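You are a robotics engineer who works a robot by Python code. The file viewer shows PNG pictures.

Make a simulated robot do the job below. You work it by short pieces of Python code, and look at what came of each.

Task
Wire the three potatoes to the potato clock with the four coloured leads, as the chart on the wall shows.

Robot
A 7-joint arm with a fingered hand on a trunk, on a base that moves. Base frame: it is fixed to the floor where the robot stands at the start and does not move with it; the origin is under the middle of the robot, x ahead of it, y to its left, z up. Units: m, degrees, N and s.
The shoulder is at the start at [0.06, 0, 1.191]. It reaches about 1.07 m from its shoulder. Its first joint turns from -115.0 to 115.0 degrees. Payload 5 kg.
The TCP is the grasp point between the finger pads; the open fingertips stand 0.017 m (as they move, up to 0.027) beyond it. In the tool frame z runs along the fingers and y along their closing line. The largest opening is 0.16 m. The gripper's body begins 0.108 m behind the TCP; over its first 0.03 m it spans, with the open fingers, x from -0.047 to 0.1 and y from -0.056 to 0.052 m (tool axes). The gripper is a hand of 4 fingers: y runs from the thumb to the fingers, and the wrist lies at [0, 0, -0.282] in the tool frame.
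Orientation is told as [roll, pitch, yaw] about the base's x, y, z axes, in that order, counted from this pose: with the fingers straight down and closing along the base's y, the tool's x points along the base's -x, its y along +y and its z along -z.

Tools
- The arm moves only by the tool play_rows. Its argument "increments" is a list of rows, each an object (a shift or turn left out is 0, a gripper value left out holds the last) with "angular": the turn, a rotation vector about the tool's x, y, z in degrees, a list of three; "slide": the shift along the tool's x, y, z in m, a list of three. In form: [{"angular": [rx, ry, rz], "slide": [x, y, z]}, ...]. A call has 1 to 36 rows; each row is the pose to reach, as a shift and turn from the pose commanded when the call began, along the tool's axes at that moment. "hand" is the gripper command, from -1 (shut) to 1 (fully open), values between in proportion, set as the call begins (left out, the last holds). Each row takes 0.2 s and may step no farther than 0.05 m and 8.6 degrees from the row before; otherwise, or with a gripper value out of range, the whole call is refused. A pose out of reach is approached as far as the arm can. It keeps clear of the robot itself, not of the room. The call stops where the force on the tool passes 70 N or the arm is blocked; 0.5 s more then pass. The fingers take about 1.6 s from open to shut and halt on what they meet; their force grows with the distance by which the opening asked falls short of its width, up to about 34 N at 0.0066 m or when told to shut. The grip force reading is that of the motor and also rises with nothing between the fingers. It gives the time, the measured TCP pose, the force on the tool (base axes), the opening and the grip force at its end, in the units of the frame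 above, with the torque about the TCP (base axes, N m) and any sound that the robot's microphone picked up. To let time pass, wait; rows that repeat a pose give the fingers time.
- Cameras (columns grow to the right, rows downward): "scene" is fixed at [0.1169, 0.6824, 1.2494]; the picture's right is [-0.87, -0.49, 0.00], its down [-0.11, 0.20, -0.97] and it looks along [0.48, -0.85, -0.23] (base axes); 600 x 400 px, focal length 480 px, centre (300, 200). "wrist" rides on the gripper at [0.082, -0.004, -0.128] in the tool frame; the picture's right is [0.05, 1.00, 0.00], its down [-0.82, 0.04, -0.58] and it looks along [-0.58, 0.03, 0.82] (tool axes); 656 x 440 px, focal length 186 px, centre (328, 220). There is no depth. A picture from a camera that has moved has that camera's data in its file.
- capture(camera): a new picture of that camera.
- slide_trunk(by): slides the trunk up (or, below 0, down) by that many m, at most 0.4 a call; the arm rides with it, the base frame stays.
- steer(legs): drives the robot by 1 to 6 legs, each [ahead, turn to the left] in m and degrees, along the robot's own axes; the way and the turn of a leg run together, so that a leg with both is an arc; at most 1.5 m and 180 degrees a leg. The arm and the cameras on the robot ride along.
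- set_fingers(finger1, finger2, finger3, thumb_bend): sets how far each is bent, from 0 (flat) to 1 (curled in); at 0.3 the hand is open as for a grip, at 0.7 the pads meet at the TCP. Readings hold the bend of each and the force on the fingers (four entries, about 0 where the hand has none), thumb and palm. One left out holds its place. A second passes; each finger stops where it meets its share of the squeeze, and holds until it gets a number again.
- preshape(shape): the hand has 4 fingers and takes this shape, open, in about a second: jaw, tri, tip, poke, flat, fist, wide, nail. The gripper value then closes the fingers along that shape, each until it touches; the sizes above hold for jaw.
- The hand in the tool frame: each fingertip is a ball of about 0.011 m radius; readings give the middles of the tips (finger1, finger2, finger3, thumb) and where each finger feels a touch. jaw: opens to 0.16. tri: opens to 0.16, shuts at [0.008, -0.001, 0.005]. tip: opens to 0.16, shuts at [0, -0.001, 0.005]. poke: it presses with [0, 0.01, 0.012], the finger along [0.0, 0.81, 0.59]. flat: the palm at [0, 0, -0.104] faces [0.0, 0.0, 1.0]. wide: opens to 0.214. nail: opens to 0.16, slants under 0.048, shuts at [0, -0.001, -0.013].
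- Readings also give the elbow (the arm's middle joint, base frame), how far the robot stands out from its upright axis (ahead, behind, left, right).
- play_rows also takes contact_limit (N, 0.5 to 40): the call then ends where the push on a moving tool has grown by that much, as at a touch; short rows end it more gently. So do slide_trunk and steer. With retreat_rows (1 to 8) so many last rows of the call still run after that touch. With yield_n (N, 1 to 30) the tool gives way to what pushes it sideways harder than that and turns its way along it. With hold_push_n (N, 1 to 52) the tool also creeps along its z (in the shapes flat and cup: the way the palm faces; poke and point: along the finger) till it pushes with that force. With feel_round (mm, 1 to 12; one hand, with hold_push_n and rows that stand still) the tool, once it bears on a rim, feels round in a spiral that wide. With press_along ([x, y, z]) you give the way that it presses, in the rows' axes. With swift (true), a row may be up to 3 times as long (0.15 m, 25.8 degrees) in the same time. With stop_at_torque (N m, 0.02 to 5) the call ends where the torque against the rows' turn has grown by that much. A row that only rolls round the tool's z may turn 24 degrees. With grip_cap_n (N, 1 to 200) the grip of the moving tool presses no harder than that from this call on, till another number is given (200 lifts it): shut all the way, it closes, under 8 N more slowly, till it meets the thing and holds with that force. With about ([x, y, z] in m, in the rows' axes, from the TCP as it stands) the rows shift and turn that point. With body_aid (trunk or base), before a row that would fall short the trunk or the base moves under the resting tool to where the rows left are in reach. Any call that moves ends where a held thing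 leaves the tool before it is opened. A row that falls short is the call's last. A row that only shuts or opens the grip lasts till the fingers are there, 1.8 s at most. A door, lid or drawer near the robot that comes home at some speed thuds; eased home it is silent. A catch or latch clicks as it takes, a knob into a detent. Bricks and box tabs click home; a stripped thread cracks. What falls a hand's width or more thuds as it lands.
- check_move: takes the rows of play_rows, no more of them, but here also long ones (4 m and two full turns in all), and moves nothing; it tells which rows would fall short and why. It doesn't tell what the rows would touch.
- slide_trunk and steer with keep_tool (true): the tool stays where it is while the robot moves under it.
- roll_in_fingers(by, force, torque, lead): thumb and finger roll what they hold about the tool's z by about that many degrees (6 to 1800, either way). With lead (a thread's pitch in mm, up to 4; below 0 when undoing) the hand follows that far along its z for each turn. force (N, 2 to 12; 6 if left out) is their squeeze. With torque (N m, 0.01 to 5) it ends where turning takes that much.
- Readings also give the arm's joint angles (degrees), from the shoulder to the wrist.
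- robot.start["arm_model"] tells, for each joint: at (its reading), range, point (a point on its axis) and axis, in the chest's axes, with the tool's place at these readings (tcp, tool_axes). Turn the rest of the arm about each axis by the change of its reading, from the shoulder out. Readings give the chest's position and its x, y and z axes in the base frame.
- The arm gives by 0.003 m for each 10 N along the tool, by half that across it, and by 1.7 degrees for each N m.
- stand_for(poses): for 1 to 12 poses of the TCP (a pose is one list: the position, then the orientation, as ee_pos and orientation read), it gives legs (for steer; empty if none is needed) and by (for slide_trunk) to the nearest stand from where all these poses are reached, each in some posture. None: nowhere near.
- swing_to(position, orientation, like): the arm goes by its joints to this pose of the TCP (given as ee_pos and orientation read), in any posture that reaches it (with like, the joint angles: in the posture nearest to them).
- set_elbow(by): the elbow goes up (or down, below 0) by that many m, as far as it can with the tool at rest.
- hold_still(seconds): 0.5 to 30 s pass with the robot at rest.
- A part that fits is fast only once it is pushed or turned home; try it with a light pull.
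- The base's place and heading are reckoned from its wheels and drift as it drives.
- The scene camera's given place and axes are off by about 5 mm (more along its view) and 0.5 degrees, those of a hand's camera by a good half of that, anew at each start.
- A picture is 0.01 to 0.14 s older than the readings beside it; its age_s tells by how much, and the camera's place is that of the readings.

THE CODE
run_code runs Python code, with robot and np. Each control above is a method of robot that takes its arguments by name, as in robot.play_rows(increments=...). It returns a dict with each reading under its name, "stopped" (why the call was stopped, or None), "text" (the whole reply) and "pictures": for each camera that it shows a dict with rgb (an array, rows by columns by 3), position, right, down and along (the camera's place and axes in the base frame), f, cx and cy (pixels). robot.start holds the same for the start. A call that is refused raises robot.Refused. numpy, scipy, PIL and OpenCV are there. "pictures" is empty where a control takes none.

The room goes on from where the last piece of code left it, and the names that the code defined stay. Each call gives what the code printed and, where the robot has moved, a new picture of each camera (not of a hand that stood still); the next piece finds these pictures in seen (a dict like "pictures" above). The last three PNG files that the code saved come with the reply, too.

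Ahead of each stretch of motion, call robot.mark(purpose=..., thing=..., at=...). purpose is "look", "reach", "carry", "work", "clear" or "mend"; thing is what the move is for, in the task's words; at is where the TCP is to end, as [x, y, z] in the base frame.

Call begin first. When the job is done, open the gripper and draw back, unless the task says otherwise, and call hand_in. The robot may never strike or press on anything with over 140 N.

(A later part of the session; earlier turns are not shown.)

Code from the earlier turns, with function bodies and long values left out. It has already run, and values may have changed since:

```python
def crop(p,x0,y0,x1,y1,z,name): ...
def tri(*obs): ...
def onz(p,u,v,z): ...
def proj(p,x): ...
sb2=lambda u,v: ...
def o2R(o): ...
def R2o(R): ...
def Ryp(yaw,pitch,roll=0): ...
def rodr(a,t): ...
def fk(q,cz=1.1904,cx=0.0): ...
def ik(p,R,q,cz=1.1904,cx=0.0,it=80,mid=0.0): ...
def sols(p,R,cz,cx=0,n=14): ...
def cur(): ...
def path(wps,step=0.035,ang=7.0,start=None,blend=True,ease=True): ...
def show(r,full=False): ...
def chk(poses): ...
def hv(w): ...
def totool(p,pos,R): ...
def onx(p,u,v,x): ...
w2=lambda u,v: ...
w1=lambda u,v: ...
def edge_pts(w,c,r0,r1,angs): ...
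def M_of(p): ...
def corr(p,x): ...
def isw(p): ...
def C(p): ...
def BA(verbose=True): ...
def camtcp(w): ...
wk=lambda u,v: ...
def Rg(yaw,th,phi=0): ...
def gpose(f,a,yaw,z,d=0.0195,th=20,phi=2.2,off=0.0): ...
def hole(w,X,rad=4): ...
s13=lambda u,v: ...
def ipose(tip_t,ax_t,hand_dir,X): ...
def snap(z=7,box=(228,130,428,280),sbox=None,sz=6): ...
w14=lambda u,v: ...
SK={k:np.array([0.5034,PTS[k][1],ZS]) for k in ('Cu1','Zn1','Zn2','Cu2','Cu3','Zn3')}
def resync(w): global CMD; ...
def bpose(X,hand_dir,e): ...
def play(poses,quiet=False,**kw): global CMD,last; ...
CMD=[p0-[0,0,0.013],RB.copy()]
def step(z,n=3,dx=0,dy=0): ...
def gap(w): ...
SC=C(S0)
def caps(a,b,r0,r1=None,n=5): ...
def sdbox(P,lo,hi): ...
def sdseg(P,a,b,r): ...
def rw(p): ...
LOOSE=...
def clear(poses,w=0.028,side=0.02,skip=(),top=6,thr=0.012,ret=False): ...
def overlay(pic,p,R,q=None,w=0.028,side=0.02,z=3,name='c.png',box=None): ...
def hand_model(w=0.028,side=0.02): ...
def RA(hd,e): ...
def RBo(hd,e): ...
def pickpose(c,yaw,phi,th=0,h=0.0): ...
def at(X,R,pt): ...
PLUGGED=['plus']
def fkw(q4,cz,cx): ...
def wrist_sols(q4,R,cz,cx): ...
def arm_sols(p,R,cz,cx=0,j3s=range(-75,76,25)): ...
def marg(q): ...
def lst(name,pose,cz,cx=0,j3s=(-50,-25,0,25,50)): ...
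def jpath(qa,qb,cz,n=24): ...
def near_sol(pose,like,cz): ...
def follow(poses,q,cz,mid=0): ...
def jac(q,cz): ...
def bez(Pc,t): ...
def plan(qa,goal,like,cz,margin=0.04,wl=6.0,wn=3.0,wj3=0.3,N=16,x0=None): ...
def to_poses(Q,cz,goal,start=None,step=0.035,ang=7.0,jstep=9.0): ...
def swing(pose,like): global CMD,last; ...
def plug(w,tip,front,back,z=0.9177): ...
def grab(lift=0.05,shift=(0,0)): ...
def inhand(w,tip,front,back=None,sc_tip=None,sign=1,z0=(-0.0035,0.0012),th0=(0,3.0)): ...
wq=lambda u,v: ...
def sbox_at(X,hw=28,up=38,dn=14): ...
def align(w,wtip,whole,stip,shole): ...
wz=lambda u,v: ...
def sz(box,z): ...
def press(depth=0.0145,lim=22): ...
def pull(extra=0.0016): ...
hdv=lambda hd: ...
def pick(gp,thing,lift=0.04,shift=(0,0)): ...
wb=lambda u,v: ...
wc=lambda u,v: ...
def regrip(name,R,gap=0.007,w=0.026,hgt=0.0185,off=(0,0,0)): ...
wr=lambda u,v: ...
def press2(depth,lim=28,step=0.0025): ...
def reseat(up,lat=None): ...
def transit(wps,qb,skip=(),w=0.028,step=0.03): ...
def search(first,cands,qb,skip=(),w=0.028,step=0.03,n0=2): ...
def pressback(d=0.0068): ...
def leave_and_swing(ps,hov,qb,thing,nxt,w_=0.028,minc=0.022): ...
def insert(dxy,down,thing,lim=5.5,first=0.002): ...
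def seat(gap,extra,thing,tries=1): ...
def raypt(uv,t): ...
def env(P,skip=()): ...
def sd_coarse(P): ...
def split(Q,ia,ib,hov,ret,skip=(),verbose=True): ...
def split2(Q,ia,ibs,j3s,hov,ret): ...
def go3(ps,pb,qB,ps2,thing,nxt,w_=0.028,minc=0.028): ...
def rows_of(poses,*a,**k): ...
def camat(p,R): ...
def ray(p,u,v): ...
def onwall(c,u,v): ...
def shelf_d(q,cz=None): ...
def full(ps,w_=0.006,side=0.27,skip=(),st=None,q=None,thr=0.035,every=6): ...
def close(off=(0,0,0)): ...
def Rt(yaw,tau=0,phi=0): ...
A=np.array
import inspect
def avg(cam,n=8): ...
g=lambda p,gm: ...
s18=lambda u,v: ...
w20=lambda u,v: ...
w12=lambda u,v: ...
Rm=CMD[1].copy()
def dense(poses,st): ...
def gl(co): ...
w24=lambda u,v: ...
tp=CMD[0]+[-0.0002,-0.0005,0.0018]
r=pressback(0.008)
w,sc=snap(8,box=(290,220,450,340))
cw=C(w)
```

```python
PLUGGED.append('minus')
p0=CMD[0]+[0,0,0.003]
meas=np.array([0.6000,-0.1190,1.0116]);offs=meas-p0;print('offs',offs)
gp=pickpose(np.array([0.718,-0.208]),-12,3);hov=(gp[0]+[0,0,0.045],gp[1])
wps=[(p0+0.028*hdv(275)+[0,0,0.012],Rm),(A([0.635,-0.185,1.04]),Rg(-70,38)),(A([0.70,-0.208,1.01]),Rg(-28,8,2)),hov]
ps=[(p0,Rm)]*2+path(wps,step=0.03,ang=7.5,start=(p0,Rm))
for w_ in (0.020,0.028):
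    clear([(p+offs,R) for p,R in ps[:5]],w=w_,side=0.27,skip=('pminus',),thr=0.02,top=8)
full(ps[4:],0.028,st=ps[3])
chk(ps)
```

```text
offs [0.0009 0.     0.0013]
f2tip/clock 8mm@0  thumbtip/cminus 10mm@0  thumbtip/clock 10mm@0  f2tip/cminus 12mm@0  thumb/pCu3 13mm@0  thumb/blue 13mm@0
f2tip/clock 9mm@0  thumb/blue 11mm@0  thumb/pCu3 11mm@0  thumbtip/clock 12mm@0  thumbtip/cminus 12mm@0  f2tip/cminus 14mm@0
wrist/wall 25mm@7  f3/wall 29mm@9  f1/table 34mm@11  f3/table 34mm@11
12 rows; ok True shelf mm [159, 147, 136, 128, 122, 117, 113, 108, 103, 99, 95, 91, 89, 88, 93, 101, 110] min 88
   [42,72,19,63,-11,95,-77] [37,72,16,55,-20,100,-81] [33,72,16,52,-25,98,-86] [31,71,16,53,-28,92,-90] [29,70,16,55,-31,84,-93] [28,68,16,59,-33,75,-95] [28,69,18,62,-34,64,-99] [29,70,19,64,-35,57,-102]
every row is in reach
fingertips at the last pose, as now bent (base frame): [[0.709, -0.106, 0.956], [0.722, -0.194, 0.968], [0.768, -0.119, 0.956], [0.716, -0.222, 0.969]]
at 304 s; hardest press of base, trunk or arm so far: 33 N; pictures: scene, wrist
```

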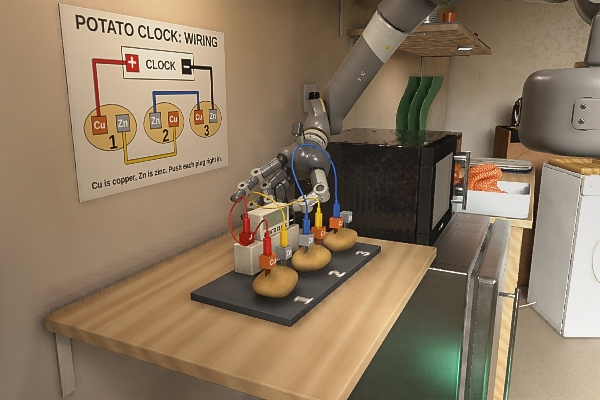

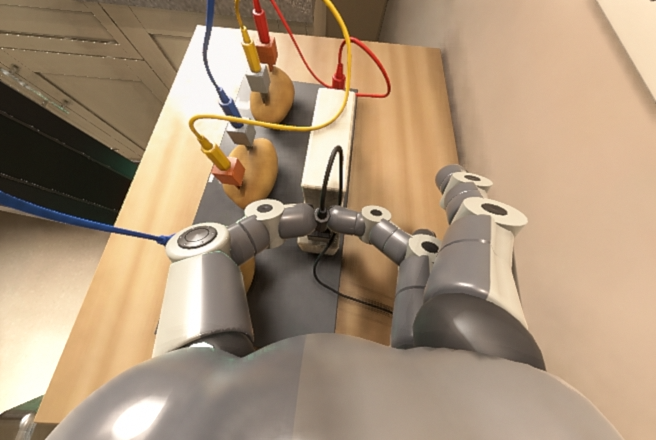

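```python
sub=dense(ps[2:6],ps[1])
o=[(k_,round(m_*1000,1),i_) for k_,(m_,i_) in clear([(p+offs,R) for p,R in sub],w=0.028,side=0.27,ret=True) if 'pminus' in k_[1]][:3];print(o)
if o[0][1]>2:
    robot.mark(purpose='clear',thing='black lead plug in clock minus socket',at=[float(v) for v in ps[3][0]])
    robot.mark(purpose='reach',thing='black lead, free plug',at=[float(v) for v in hov[0]])
    r=play(ps,hand=hv(0.028))
    w,sc=snap()
```

```text
[(('thumbtip', 'pminus'), np.float64(7.6), 0), (('f2tip', 'pminus'), np.float64(10.5), 0), (('thumb', 'pminus'), np.float64(30.7), 0)]
stopped: None
clock 307.4; ee_pos [0.7191, -0.2046, 0.9557]; orientation [2.9, 0.2, -11.5]; wrist_force [0.4, 0.5, 0.1]; moment [-0.02, 0.0, -0.02]; gripper_width 0.0294; grasp_force 0.1; bend [0.01, 0.68, 0.01, 0.53]; finger forces [0.0, 0.0, 0.0, 0.0, 0.1, 0.0]; fingertips [[0.0302, 0.1238, -0.0133], [0.0003, 0.0252, -0.0121], [-0.0295, 0.1244, -0.0137], [-0.0004, -0.0272, -0.0135]]; joint angles [28.1, 70.6, 18.5, 63.4, -34.7, 57.6, -102.7]
   joints allow a turn about the tool's z of [320.0, -80.0]
   hardest press of base, trunk or arm so far 33 N
   stops so far 1
wrist box (228, 130, 428, 280) 7 scene box (191, 159, 331, 279) 6 camtcp [ 0.7189 -0.2065  0.9543] cmd [ 0.7184 -0.2063  0.9557]
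at 307 s; hardest press of base, trunk or arm so far: 33 N; pictures: scene, wrist, a.png, b.png
```

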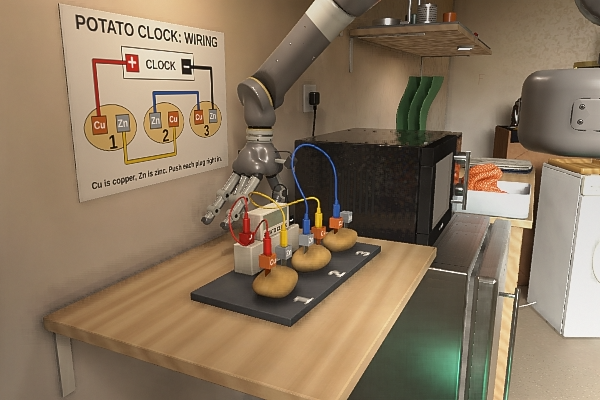

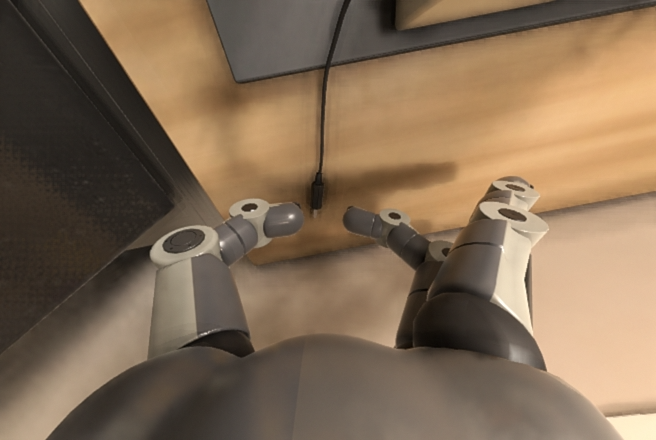

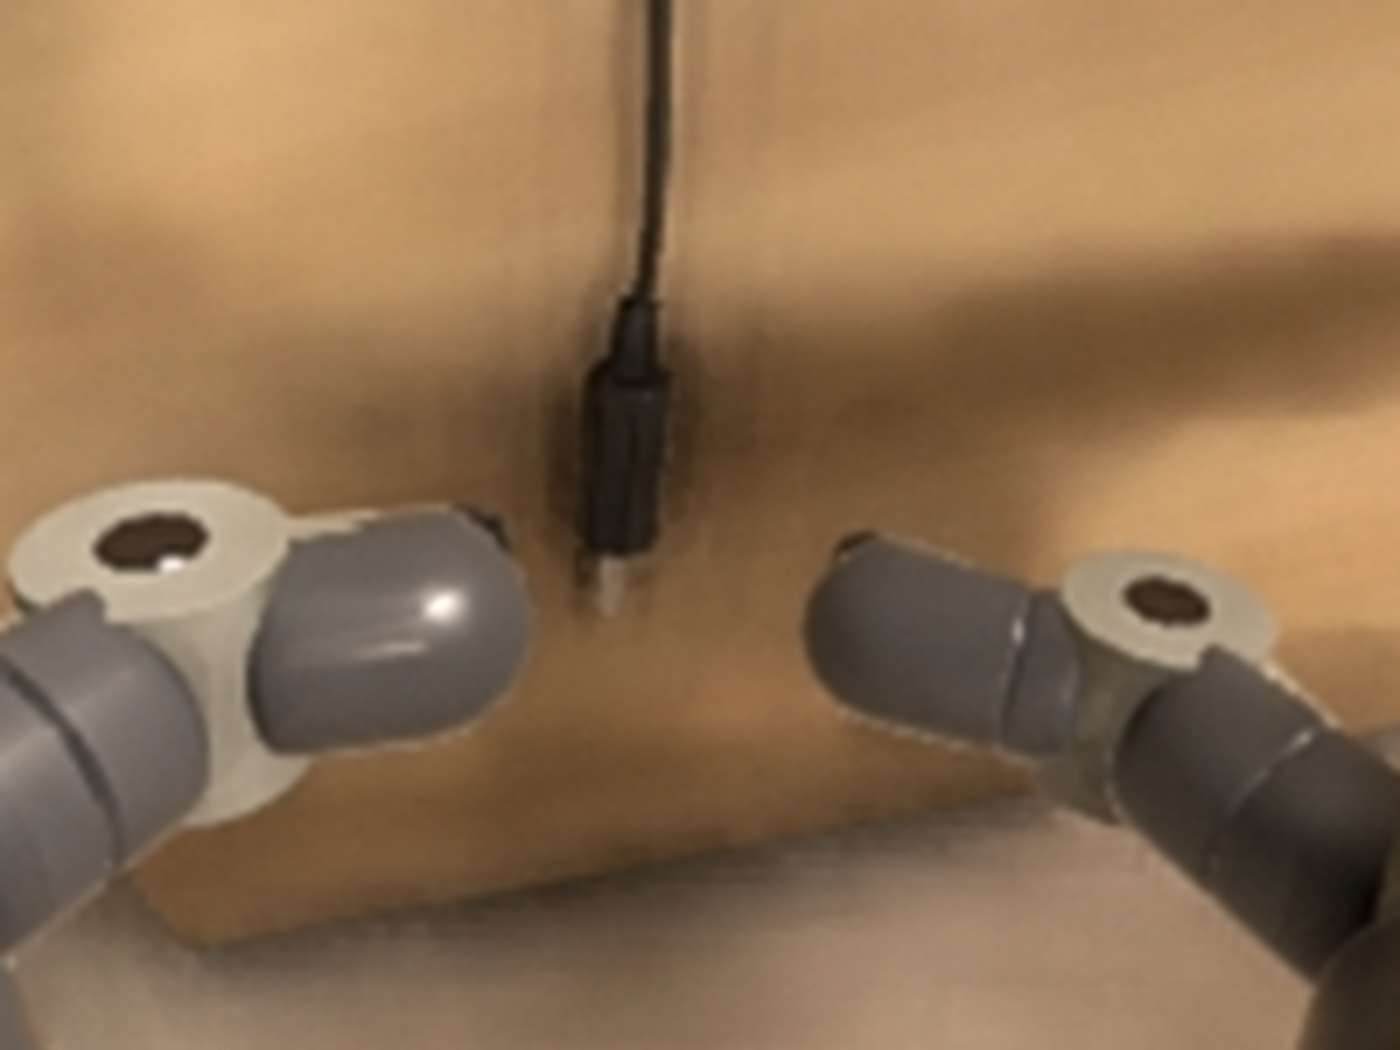

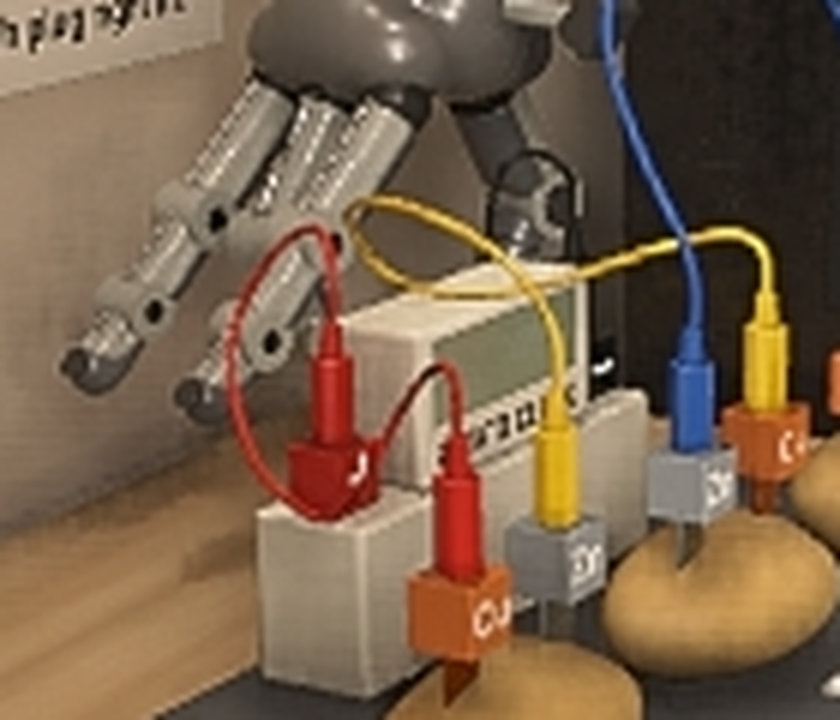

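```python
t_,f_,b_,a_,yawA=plug(w,wk(607,614),wk(616,535),wk(628,368))
yawB=(yawA+360)%360-180;print(yawB)
gp=pickpose(f_-a_*0.0165,yawB,3);print(gp[0]);clear(gp,w=0.028,side=0.01,skip=('blkR',),thr=0.03)
TIP0=A([-0.031,-0.002,-0.004])
tg=at(SK['Zn3']+[0,0.0015,0.009],RBo(218,3),TIP0)
st=(gp[0]+[-0.01,0,0.04],gp[1])
ps=path([(A([0.665,-0.245,1.04]),Rg(-50,4)),(A([0.565,-0.275,1.07]),Rg(-105,22)),(A([0.487,-0.24,1.078]),Rg(-136,66)),(tg[0]+[0,0,0.015],tg[1]),tg],start=st,step=0.035,ang=8.0)
full(ps,0.006,st=st,skip=('blkR',))
```

```text
tip [ 0.7493 -0.2201  0.9177] front [ 0.7358 -0.2162  0.9177] back [ 0.7103 -0.2098  0.9177] pin 0.0141 body 0.0263 yawA 165.1
-14.861442873451097
[ 0.7203 -0.2103  0.9107]
thumbtip/table 0mm@0  f2tip/table 2mm@0  thumb/table 7mm@0  f1/table 10mm@0  f3/table 10mm@0  f2/table 13mm@0
thumbtip/blue 27mm@22  thumbtip/pCu3 28mm@22  thumb/pCu3 28mm@22  thumbtip/cZn3 29mm@22  thumb/blue 29mm@22  f2tip/cZn3 30mm@22  palm/mw 30mm@16
23 rows; ok True shelf mm [111, 90, 75, 70, 77, 89, 105, 123, 164, 218, 276, 338, 397, 453] min 69
   [29,69,18,66,-33,56,-97] [30,59,13,73,-28,61,-78] [35,55,12,78,-18,63,-65] [43,51,11,86,-6,62,-53] [60,50,19,97,12,58,-59] [80,57,28,107,28,59,-73] [92,79,34,106,34,65,-90] [92,83,34,104,33,67,-92]
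at 307 s; hardest press of base, trunk or arm so far: 33 N; pictures: none, as the robot has not moved
```

```python
r=pick(gp,'black lead, free plug',0.04,(-0.008,-0.003))
w,sc=snap(14,box=(278,165,378,255));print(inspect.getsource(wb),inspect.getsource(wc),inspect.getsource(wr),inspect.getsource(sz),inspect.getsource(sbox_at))
```

```text
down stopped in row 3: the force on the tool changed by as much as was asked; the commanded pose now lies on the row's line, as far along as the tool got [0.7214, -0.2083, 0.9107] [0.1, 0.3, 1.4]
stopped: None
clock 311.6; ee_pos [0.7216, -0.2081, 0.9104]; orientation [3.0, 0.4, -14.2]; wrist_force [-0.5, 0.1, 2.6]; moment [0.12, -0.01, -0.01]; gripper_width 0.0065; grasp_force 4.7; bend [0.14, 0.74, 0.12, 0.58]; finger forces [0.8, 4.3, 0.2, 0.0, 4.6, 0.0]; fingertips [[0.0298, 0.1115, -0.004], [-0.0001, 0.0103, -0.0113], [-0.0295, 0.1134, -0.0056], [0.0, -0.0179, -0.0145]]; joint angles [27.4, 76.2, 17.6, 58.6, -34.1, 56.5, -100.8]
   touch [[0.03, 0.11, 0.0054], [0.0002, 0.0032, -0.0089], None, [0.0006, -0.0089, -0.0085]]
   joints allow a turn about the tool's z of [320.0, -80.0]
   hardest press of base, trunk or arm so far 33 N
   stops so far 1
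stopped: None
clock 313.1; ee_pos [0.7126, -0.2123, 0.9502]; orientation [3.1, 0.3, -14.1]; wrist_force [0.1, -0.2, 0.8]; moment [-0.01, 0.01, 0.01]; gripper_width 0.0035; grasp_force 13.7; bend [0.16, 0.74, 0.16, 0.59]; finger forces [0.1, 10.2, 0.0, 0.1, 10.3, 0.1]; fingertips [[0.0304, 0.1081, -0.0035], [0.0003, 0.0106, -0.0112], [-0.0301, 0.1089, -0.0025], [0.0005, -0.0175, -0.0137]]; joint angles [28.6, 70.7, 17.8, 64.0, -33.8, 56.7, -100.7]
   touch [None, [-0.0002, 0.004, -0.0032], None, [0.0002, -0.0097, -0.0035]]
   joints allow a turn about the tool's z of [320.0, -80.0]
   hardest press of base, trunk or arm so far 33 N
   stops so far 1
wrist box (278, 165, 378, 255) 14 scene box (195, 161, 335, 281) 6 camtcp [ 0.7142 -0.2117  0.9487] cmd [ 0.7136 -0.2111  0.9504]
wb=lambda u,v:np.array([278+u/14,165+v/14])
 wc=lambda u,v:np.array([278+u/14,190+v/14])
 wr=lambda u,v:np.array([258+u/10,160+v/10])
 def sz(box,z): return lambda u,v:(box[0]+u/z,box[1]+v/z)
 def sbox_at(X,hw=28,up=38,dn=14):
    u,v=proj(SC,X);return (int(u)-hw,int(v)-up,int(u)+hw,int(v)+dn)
at 313 s; hardest press of base, trunk or arm so far: 33 N; pictures: scene, wrist, a.png, b.png
```

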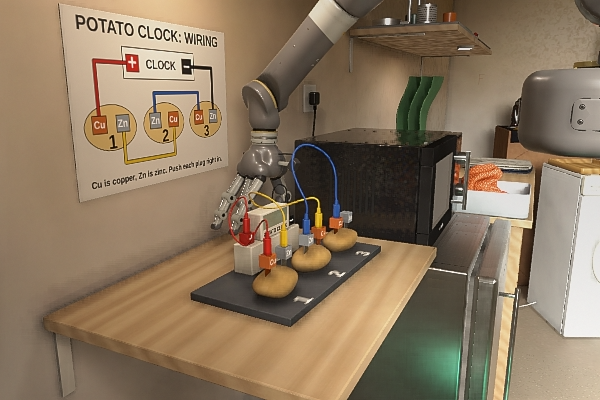

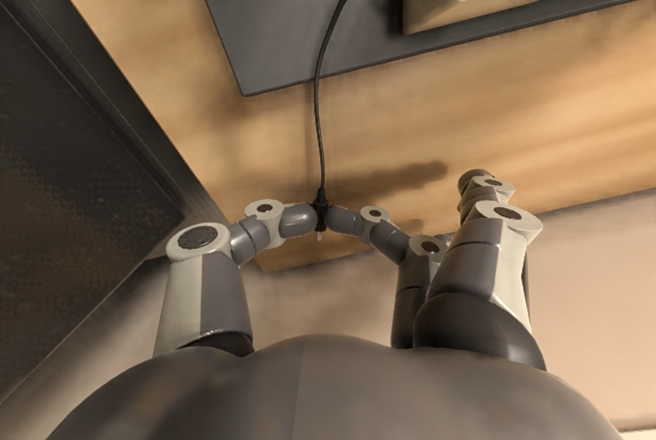

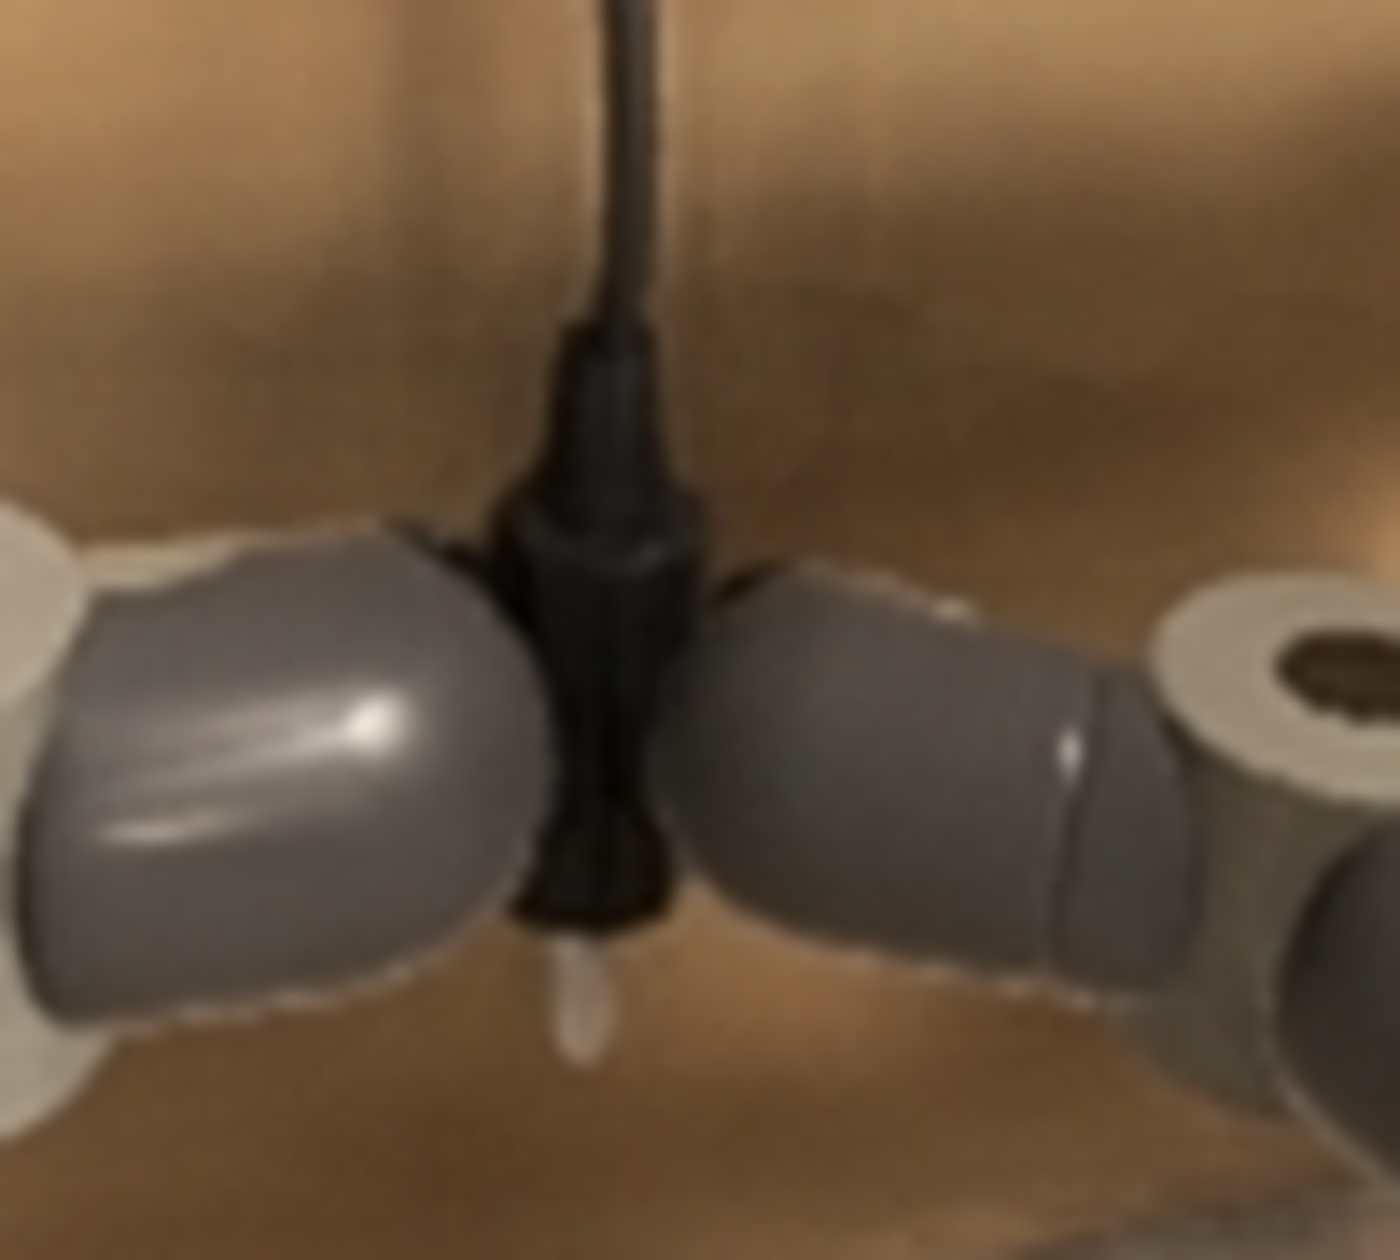

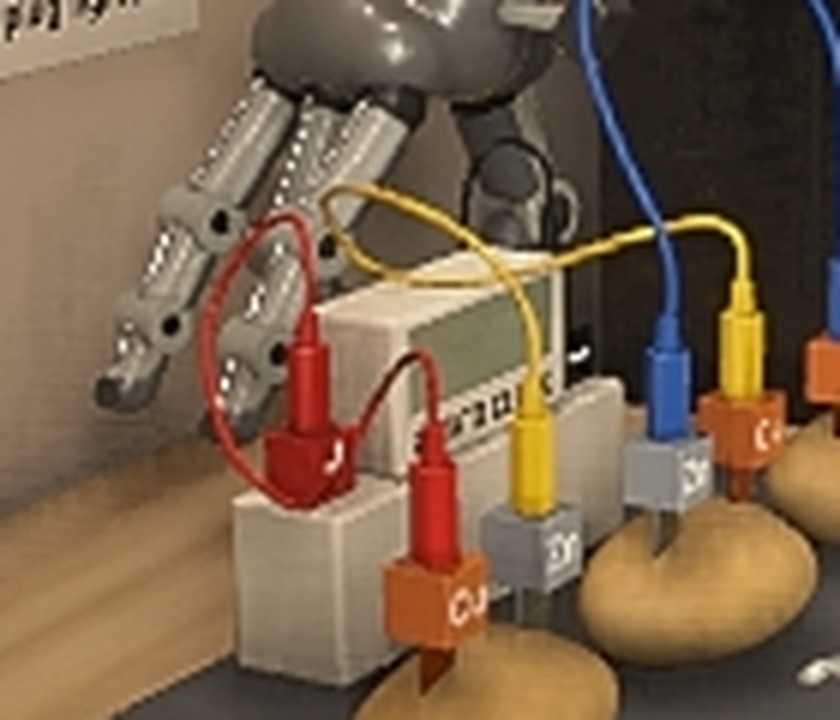

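```python
TIP,ax=inhand(w,wb(578,1060),wb(590,882),wb(603,568),sign=-1,z0=(-0.004,0.001))
tg=at(SK['Zn3']+[0,0.0015,0.009],RBo(218,3),TIP)
ps=path([(A([0.665,-0.245,1.04]),Rg(-50,4)),(A([0.565,-0.275,1.07]),Rg(-105,22)),(A([0.487,-0.24,1.078]),Rg(-136,66)),(tg[0]+[0,0,0.015],tg[1]),tg],step=0.035,ang=8.0)
full(ps,0.006,skip=('blkR',));chk(ps);print(tg[0],tg[1]@ax)
for p,R in ps[::3]: print((p+R@TIP).round(3),(R@ax).round(2))
```

```text
front [-0.0152 -0.0026 -0.0039] tip [-0.0295 -0.0028 -0.0038] theta 0.4 skew -0.8 res [ 0.2  0.  -0.3 -0.   0.1 -0.   0.   0.1 -0.3]
thumbtip/cZn3 27mm@22  thumbtip/pCu3 28mm@22  thumb/pCu3 28mm@22  thumbtip/blue 28mm@22  f2tip/cZn3 29mm@22  thumb/blue 29mm@22  thumb/cZn3 30mm@22
23 rows; ok True shelf mm [113, 91, 75, 69, 76, 88, 104, 123, 163, 217, 275, 337, 396, 452] min 68
   [29,70,17,65,-33,57,-99] [30,60,12,72,-28,61,-78] [35,55,11,78,-18,63,-65] [43,51,11,86,-6,62,-54] [60,50,18,97,12,58,-59] [80,57,27,107,28,60,-73] [91,79,34,106,34,66,-90] [92,83,34,104,33,67,-92]
every row is in reach
fingertips at the last pose, as now bent (base frame): [[0.573, -0.29, 1.067], [0.507, -0.22, 1.037], [0.572, -0.293, 1.007], [0.487, -0.199, 1.037]]
[ 0.5093 -0.206   1.0383] [-0.0445 -0.0171 -0.9989]
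[ 0.735 -0.227  0.964] [ 0.94 -0.33 -0.02]
[ 0.696 -0.259  1.022] [ 0.73 -0.68 -0.07]
[ 0.649 -0.281  1.047] [ 0.42 -0.9  -0.16]
[ 0.597 -0.295  1.055] [ 0.04 -0.96 -0.29]
[ 0.547 -0.298  1.061] [-0.28 -0.85 -0.44]
[ 0.51  -0.276  1.056] [-0.34 -0.61 -0.71]
[ 0.479 -0.25   1.051] [-0.3  -0.29 -0.91]
[ 0.502 -0.209  1.021] [-0.05 -0.02 -1.  ]
at 313 s; hardest press of base, trunk or arm so far: 33 N; pictures: scene, wrist
```

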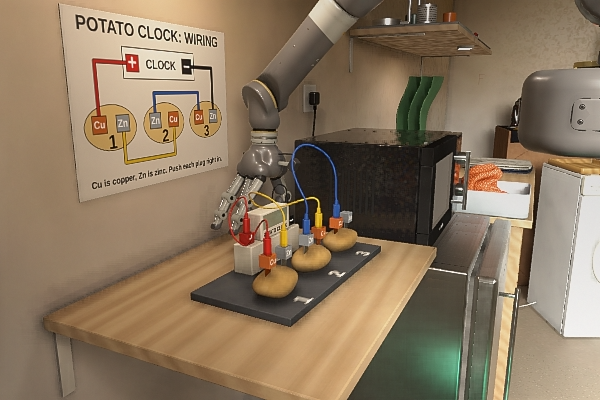

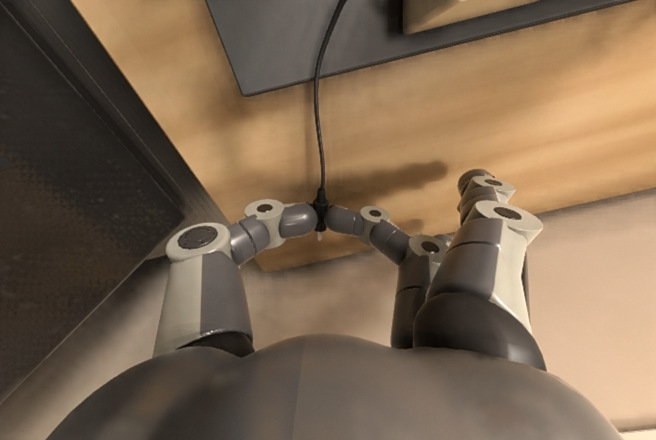

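```python
tg=at(SK['Zn3']+[0,0.0015,0.009],RBo(218,1.5),TIP)
ps=path([(A([0.665,-0.245,1.04]),Rg(-50,4)),(A([0.565,-0.272,1.068]),Rg(-105,22)),(A([0.492,-0.236,1.072]),Rg(-136,66)),(tg[0]+[0,0,0.015],tg[1]),tg],step=0.035,ang=8.0)
full(ps,0.006,skip=('blkR',))
robot.mark(purpose='carry',thing='black lead plug to the Zn socket of potato 3',at=[float(v) for v in tg[0]])
r=play(ps)
sb=sbox_at(SK['Zn3']);ss=sz(sb,18)
w,sc=snap(14,box=(278,190,378,280),sbox=sb,sz=18)
```

```text
thumbtip/cZn3 27mm@22  thumbtip/pCu3 28mm@22  thumb/pCu3 28mm@22  f2tip/cZn3 28mm@22  thumbtip/blue 29mm@22  thumb/blue 30mm@22  thumb/cZn3 30mm@22
23 rows; ok True shelf mm [113, 90, 75, 69, 77, 89, 105, 124, 167, 221, 280, 342, 402, 460] min 68
   [29,70,17,65,-33,57,-99] [30,60,12,72,-28,61,-78] [35,55,11,78,-18,63,-65] [43,51,11,87,-5,61,-53] [61,50,19,98,13,58,-59] [80,59,28,107,29,59,-74] [92,80,34,105,33,67,-90] [92,85,34,103,32,68,-92]
stopped: None
clock 318.2; ee_pos [0.5071, -0.2043, 1.035]; orientation [9.1, 88.5, -133.3]; wrist_force [0.1, 0.6, -0.6]; moment [0.04, 0.0, 0.01]; gripper_width 0.0015; grasp_force 20.2; bend [0.26, 0.74, 0.26, 0.59]; finger forces [0.0, 16.9, 0.0, 0.0, 17.8, 0.1]; fingertips [[0.0294, 0.0954, 0.0038], [0.0003, 0.0106, -0.0112], [-0.0302, 0.0953, 0.0044], [-0.0004, -0.0171, -0.0131]]; joint angles [92.5, 85.4, 34.1, 102.8, 31.6, 67.4, -92.5]
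   touch [None, [0.0002, 0.0026, -0.002], None, [-0.0002, -0.0093, -0.0029]]
   joints allow a turn about the tool's z of [330.0, -110.0]
   hardest press of base, trunk or arm so far 33 N
   stops so far 1
wrist box (278, 190, 378, 280) 14 scene box (318, 173, 374, 225) 18 camtcp [ 0.5077 -0.2048  1.0347] cmd [ 0.5087 -0.2064  1.0384]
at 318 s; hardest press of base, trunk or arm so far: 33 N; pictures: scene, wrist, a.png, b.png
```

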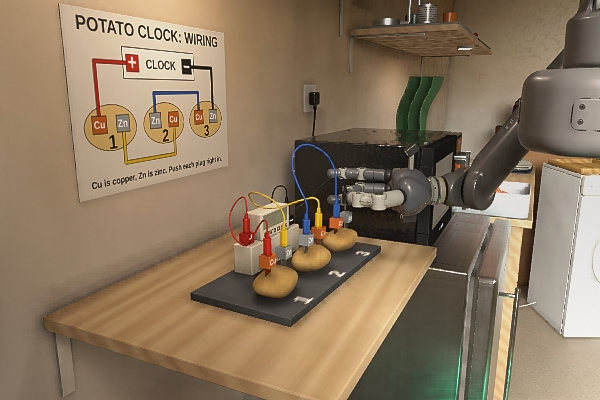

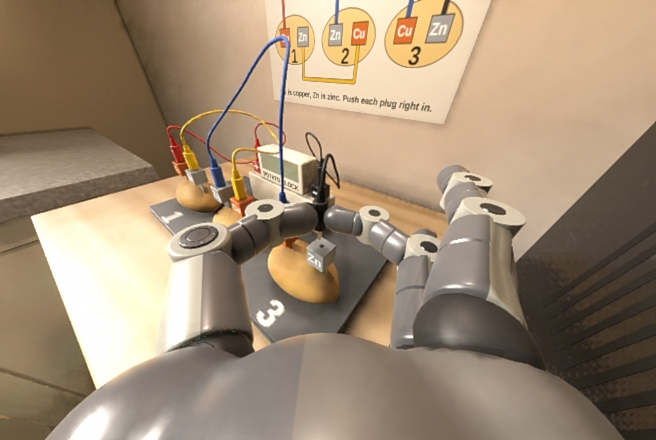

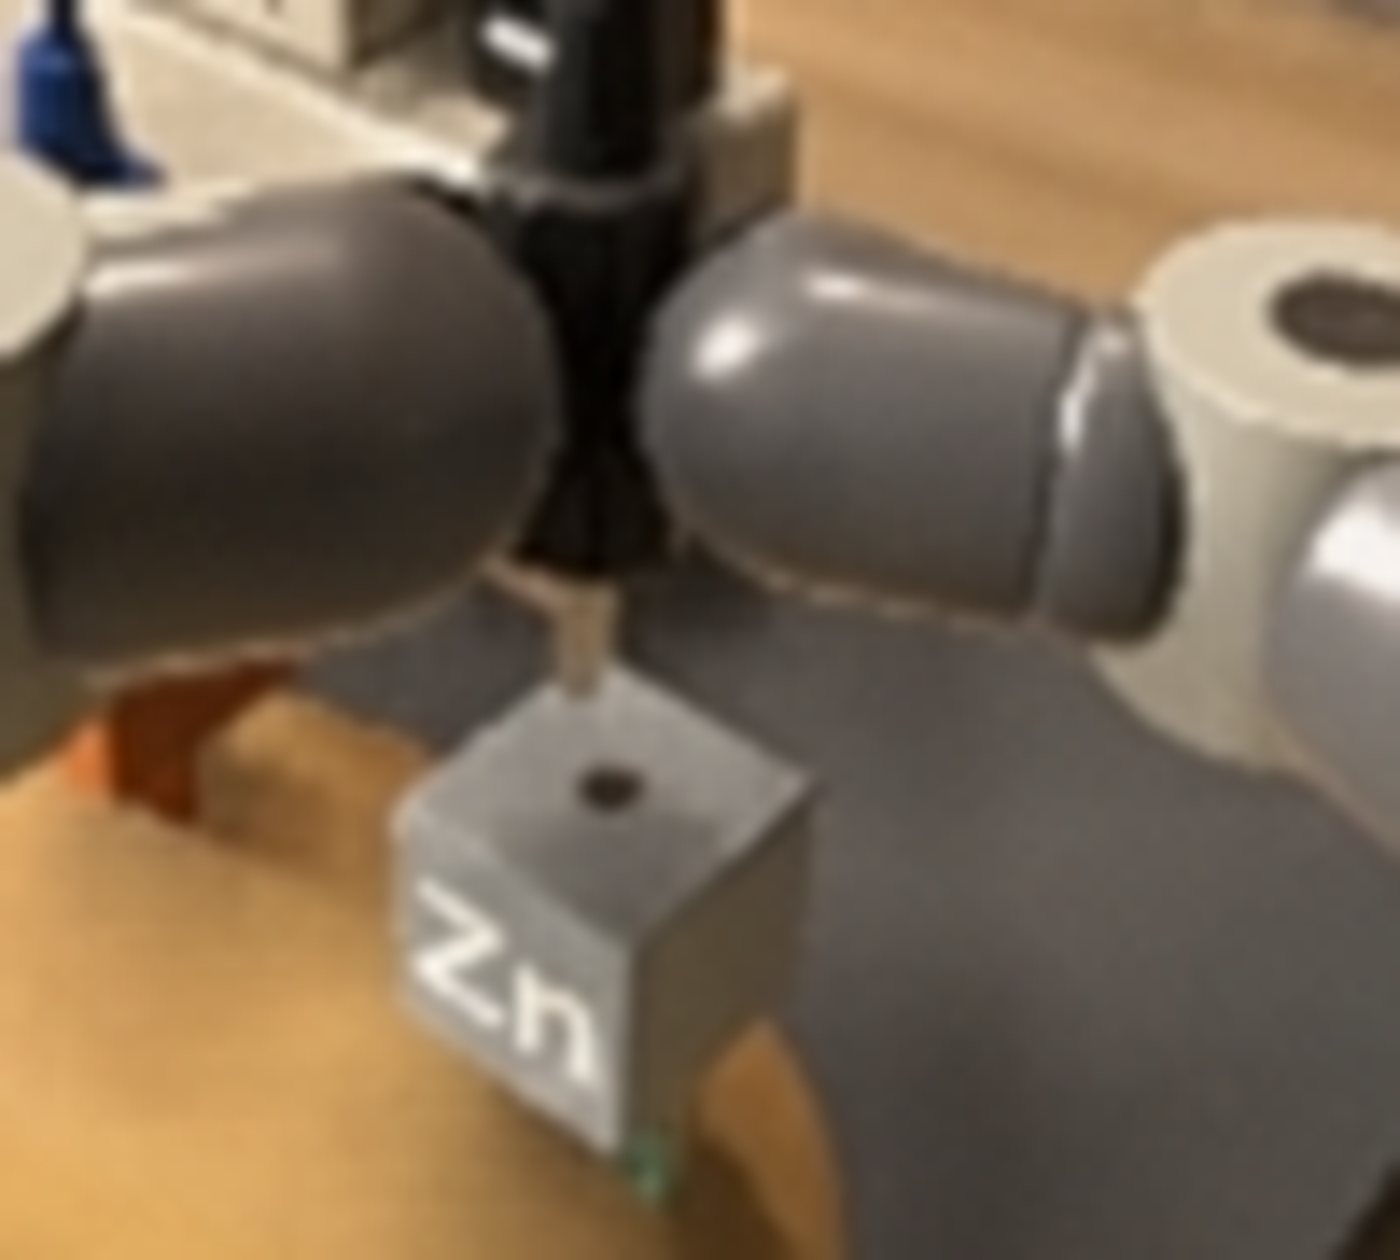

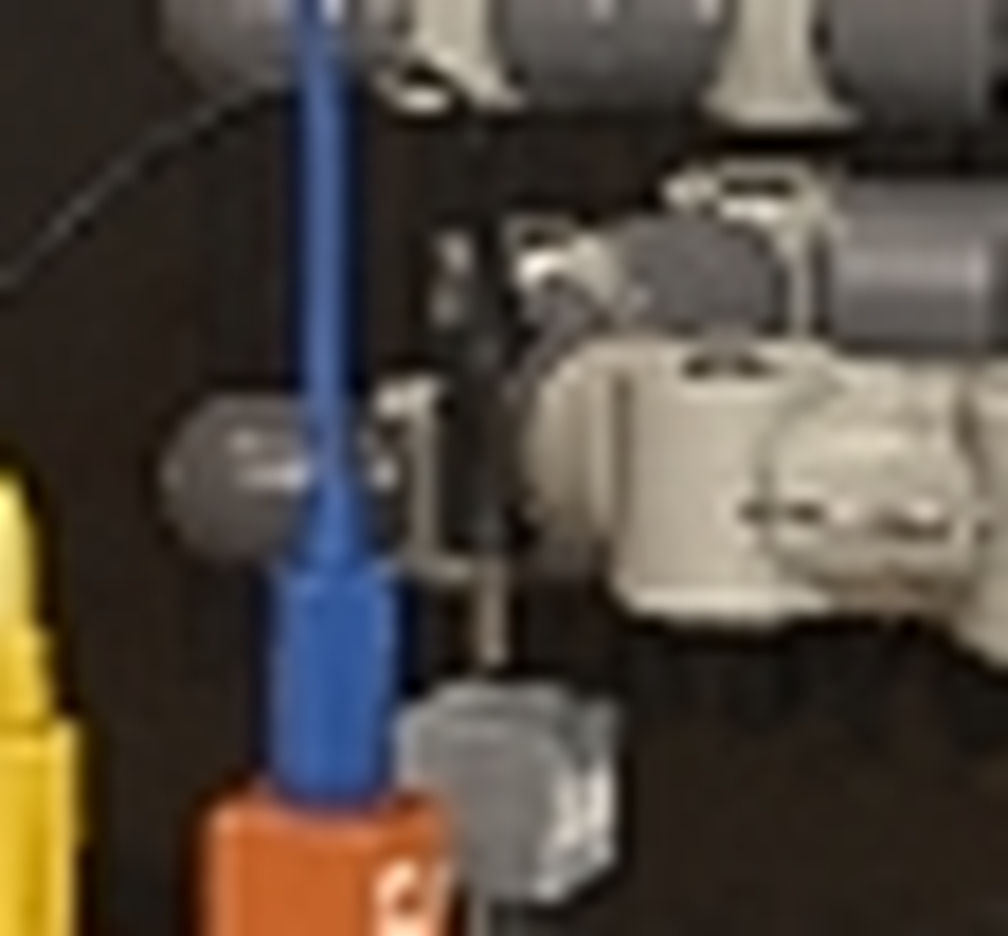

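```python
d=align(w,wc(578,700),wc(609,790),ss(490,668),ss(508,708))
print(w['tcp'][0]+w['tcp'][1]@TIP,onz(C(w),*wc(609,790),1.0))
T2,ax2=inhand(w,wc(578,700),wc(592,527),wc(598,208),sign=-1,z0=(-0.003,0.001));print(w['tcp'][0]+w['tcp'][1]@T2,w['tcp'][1]@ax2)
```

```text
tip [ 0.5037 -0.2044  1.0045] [0.0001, 0.0001] hole [ 0.5029 -0.2077  0.9991] [0.0002, 0.0002] offset mm [0.7874 3.395  5.3325]
[ 0.5025 -0.2055  1.0053] [ 0.5025 -0.2081  1.    ]
front [-0.0153 -0.0026 -0.0029] tip [-0.0296 -0.0028 -0.0029] theta 0.2 skew -0.6 res [ 0.4  0.4 -0.6 -0.6  0.4  0.2  0.   0.1 -0.2]
[ 0.5032 -0.205   1.0052] [-0.0212 -0.0095 -0.9997]
at 318 s; hardest press of base, trunk or arm so far: 33 N; pictures: none, as the robot has not moved
```

```python
resync(w)
r=insert((-0.0007,-0.0032),0.0125,'black lead plug into the Zn socket of potato 3',lim=5.5,first=0.001)
w,sc=snap(14,box=(278,190,378,280),sbox=sb,sz=18)
```

```text
stopped: None
clock 319.5; ee_pos [0.5075, -0.2074, 1.0244]; orientation [7.0, 88.6, -135.2]; wrist_force [-0.1, -0.6, 3.3]; moment [0.01, 0.01, -0.04]; gripper_width 0.0015; grasp_force 19.8; bend [0.26, 0.74, 0.26, 0.59]; finger forces [0.0, 16.8, 0.0, 0.0, 18.2, 0.1]; fingertips [[0.0294, 0.0954, 0.0038], [0.0003, 0.0106, -0.0112], [-0.0302, 0.0953, 0.0044], [-0.0004, -0.0171, -0.0131]]; joint angles [92.1, 86.7, 33.6, 101.0, 30.7, 68.2, -92.5]
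   touch [None, [-0.0007, 0.003, -0.0017], None, [-0.0005, -0.0089, -0.0033]]
   joints allow a turn about the tool's z of [330.0, -110.0]
   hardest press of base, trunk or arm so far 33 N
   stops so far 1
wrist box (278, 190, 378, 280) 14 scene box (318, 173, 374, 225) 18 camtcp [ 0.5079 -0.2075  1.0251] cmd [ 0.5067 -0.2078  1.0224]
at 319 s; hardest press of base, trunk or arm so far: 33 N; pictures: scene, wrist, a.png, b.png
```

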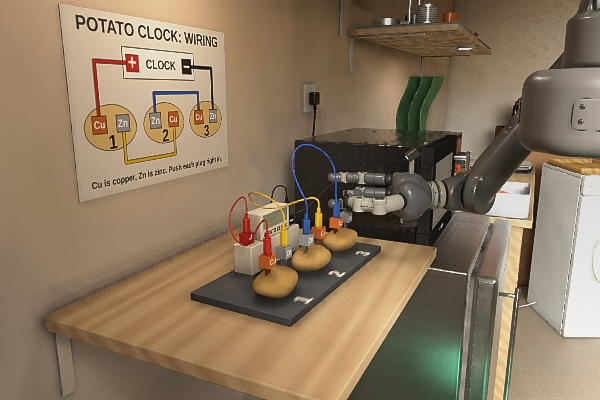

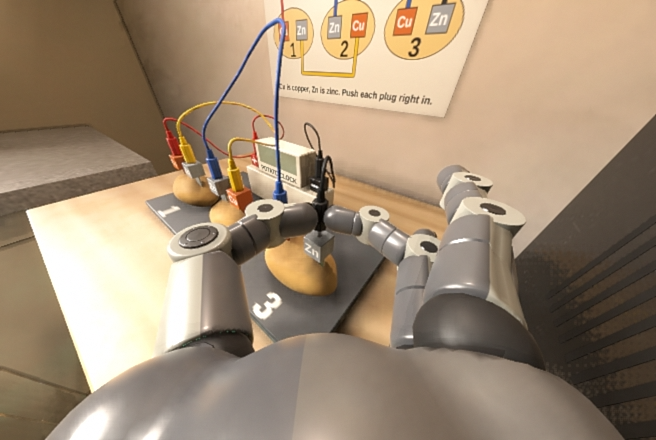

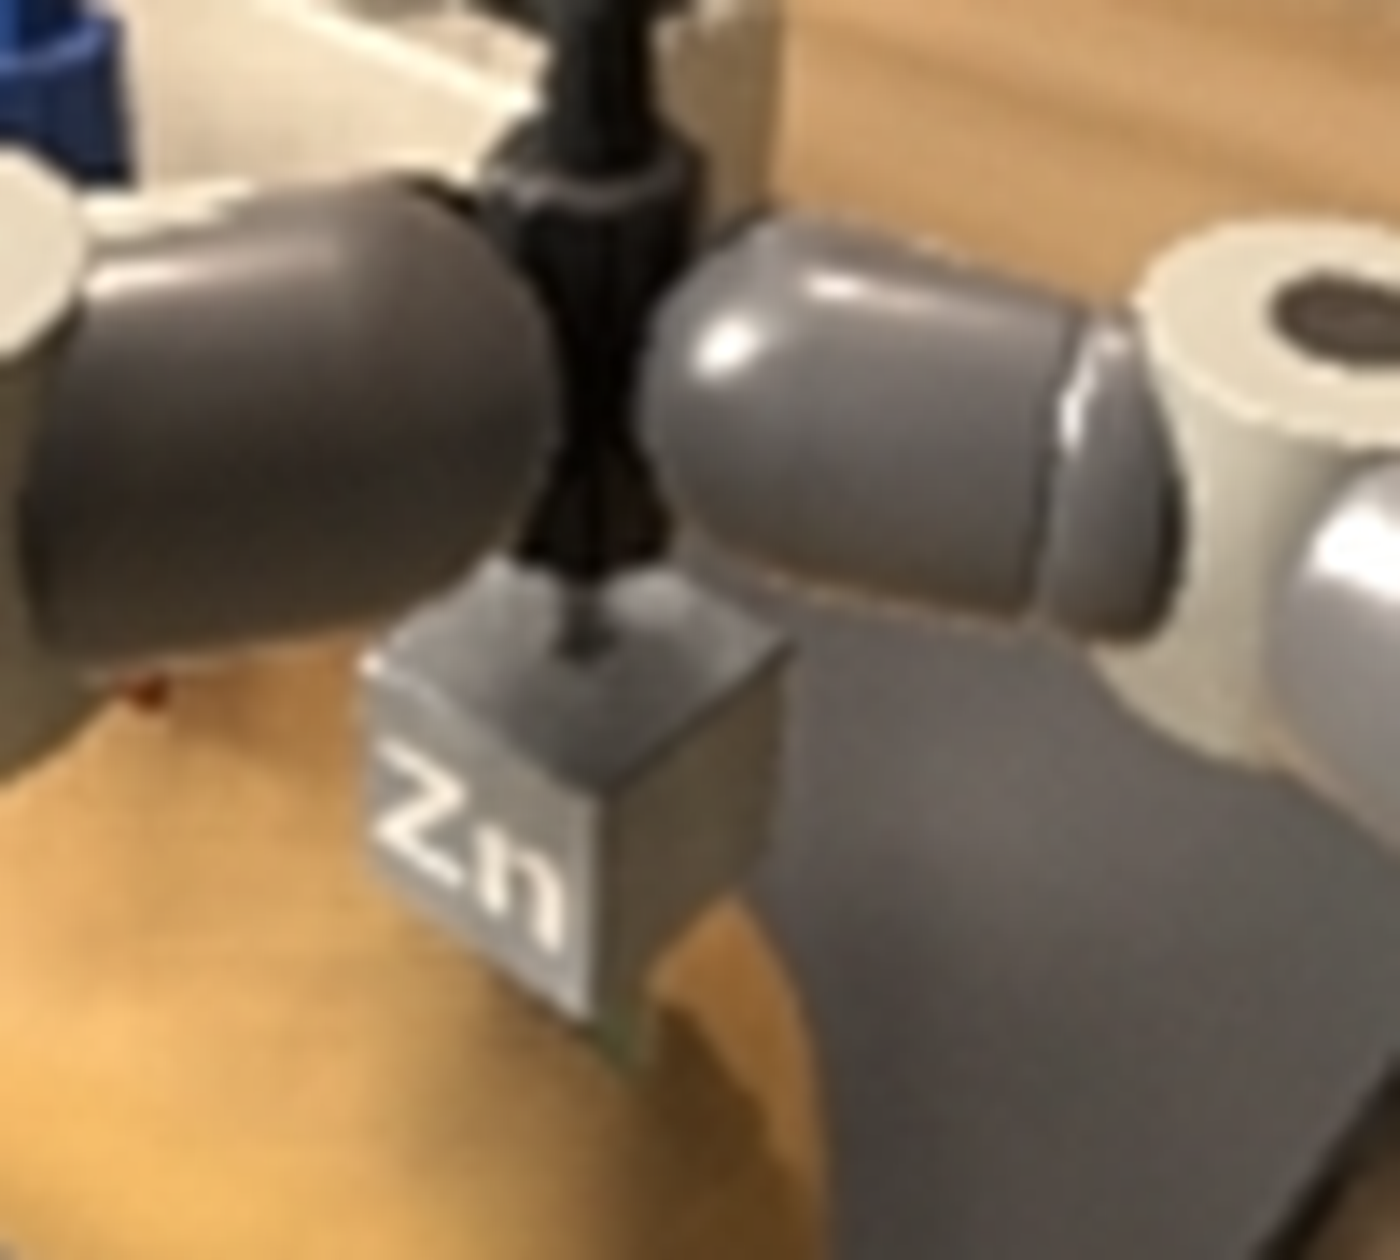

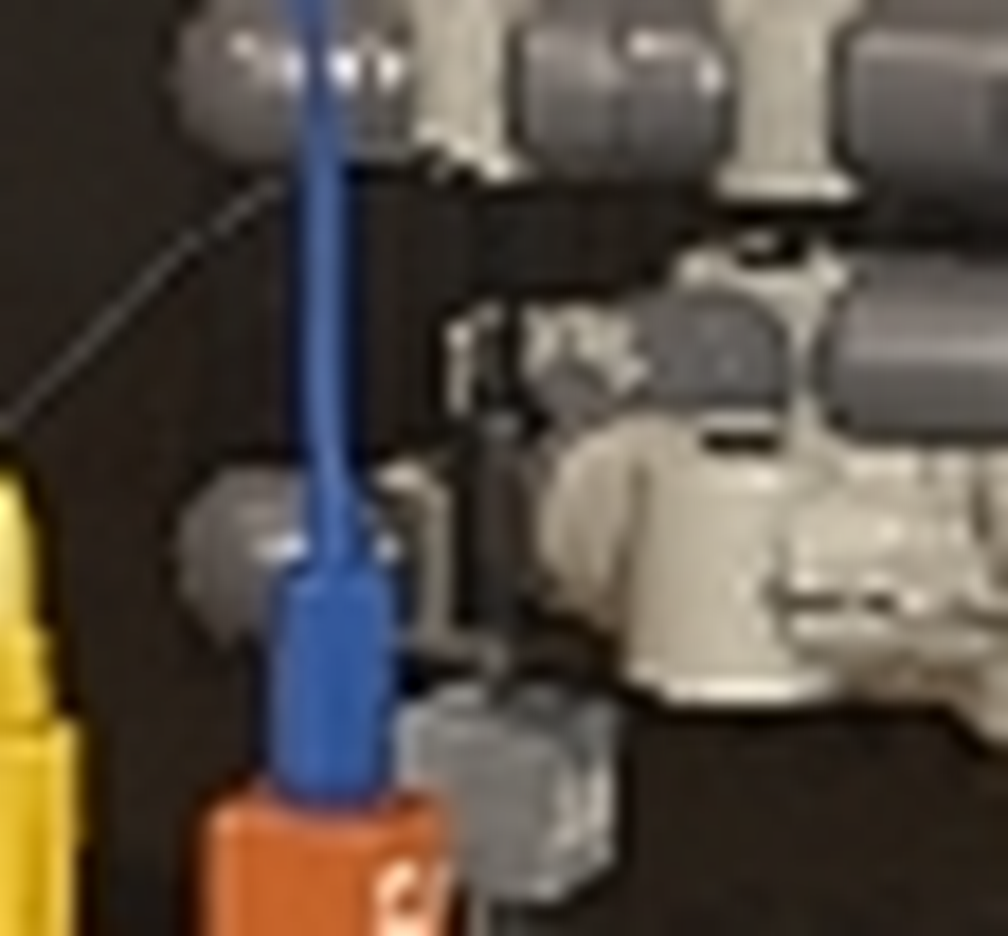

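```python
r=insert((0,0),0.003,'black lead plug into the Zn socket of potato 3',lim=3.5,first=0.0015)
w,sc=snap(14,box=(278,190,378,280),sbox=sb,sz=18)
print(w['tcp'][0]+w['tcp'][1]@T2,w['ee'][0]+w['ee'][1]@T2)
```

```text
stopped: None
clock 320.2; ee_pos [0.5063, -0.2084, 1.0219]; orientation [6.5, 88.5, -135.7]; wrist_force [0.2, -0.6, 2.7]; moment [0.02, -0.02, -0.02]; gripper_width 0.0015; grasp_force 20.1; bend [0.26, 0.74, 0.26, 0.59]; finger forces [0.0, 16.8, 0.0, 0.1, 18.1, 0.0]; fingertips [[0.0294, 0.0954, 0.0038], [0.0003, 0.0106, -0.0112], [-0.0302, 0.0953, 0.0044], [-0.0004, -0.0171, -0.0131]]; joint angles [92.0, 87.0, 33.5, 100.6, 30.6, 68.3, -92.6]
   touch [None, [0.0005, 0.0031, -0.0021], None, [-0.0002, -0.0092, -0.0028]]
   joints allow a turn about the tool's z of [330.0, -110.0]
   hardest press of base, trunk or arm so far 33 N
   stops so far 1
wrist box (278, 190, 378, 280) 14 scene box (318, 173, 374, 225) 18 camtcp [ 0.5085 -0.2067  1.0222] cmd [ 0.5067 -0.2078  1.0194]
[ 0.504  -0.2067  0.9926] [ 0.5018 -0.2085  0.9923]
at 320 s; hardest press of base, trunk or arm so far: 33 N; pictures: scene, wrist, a.png, b.png
```

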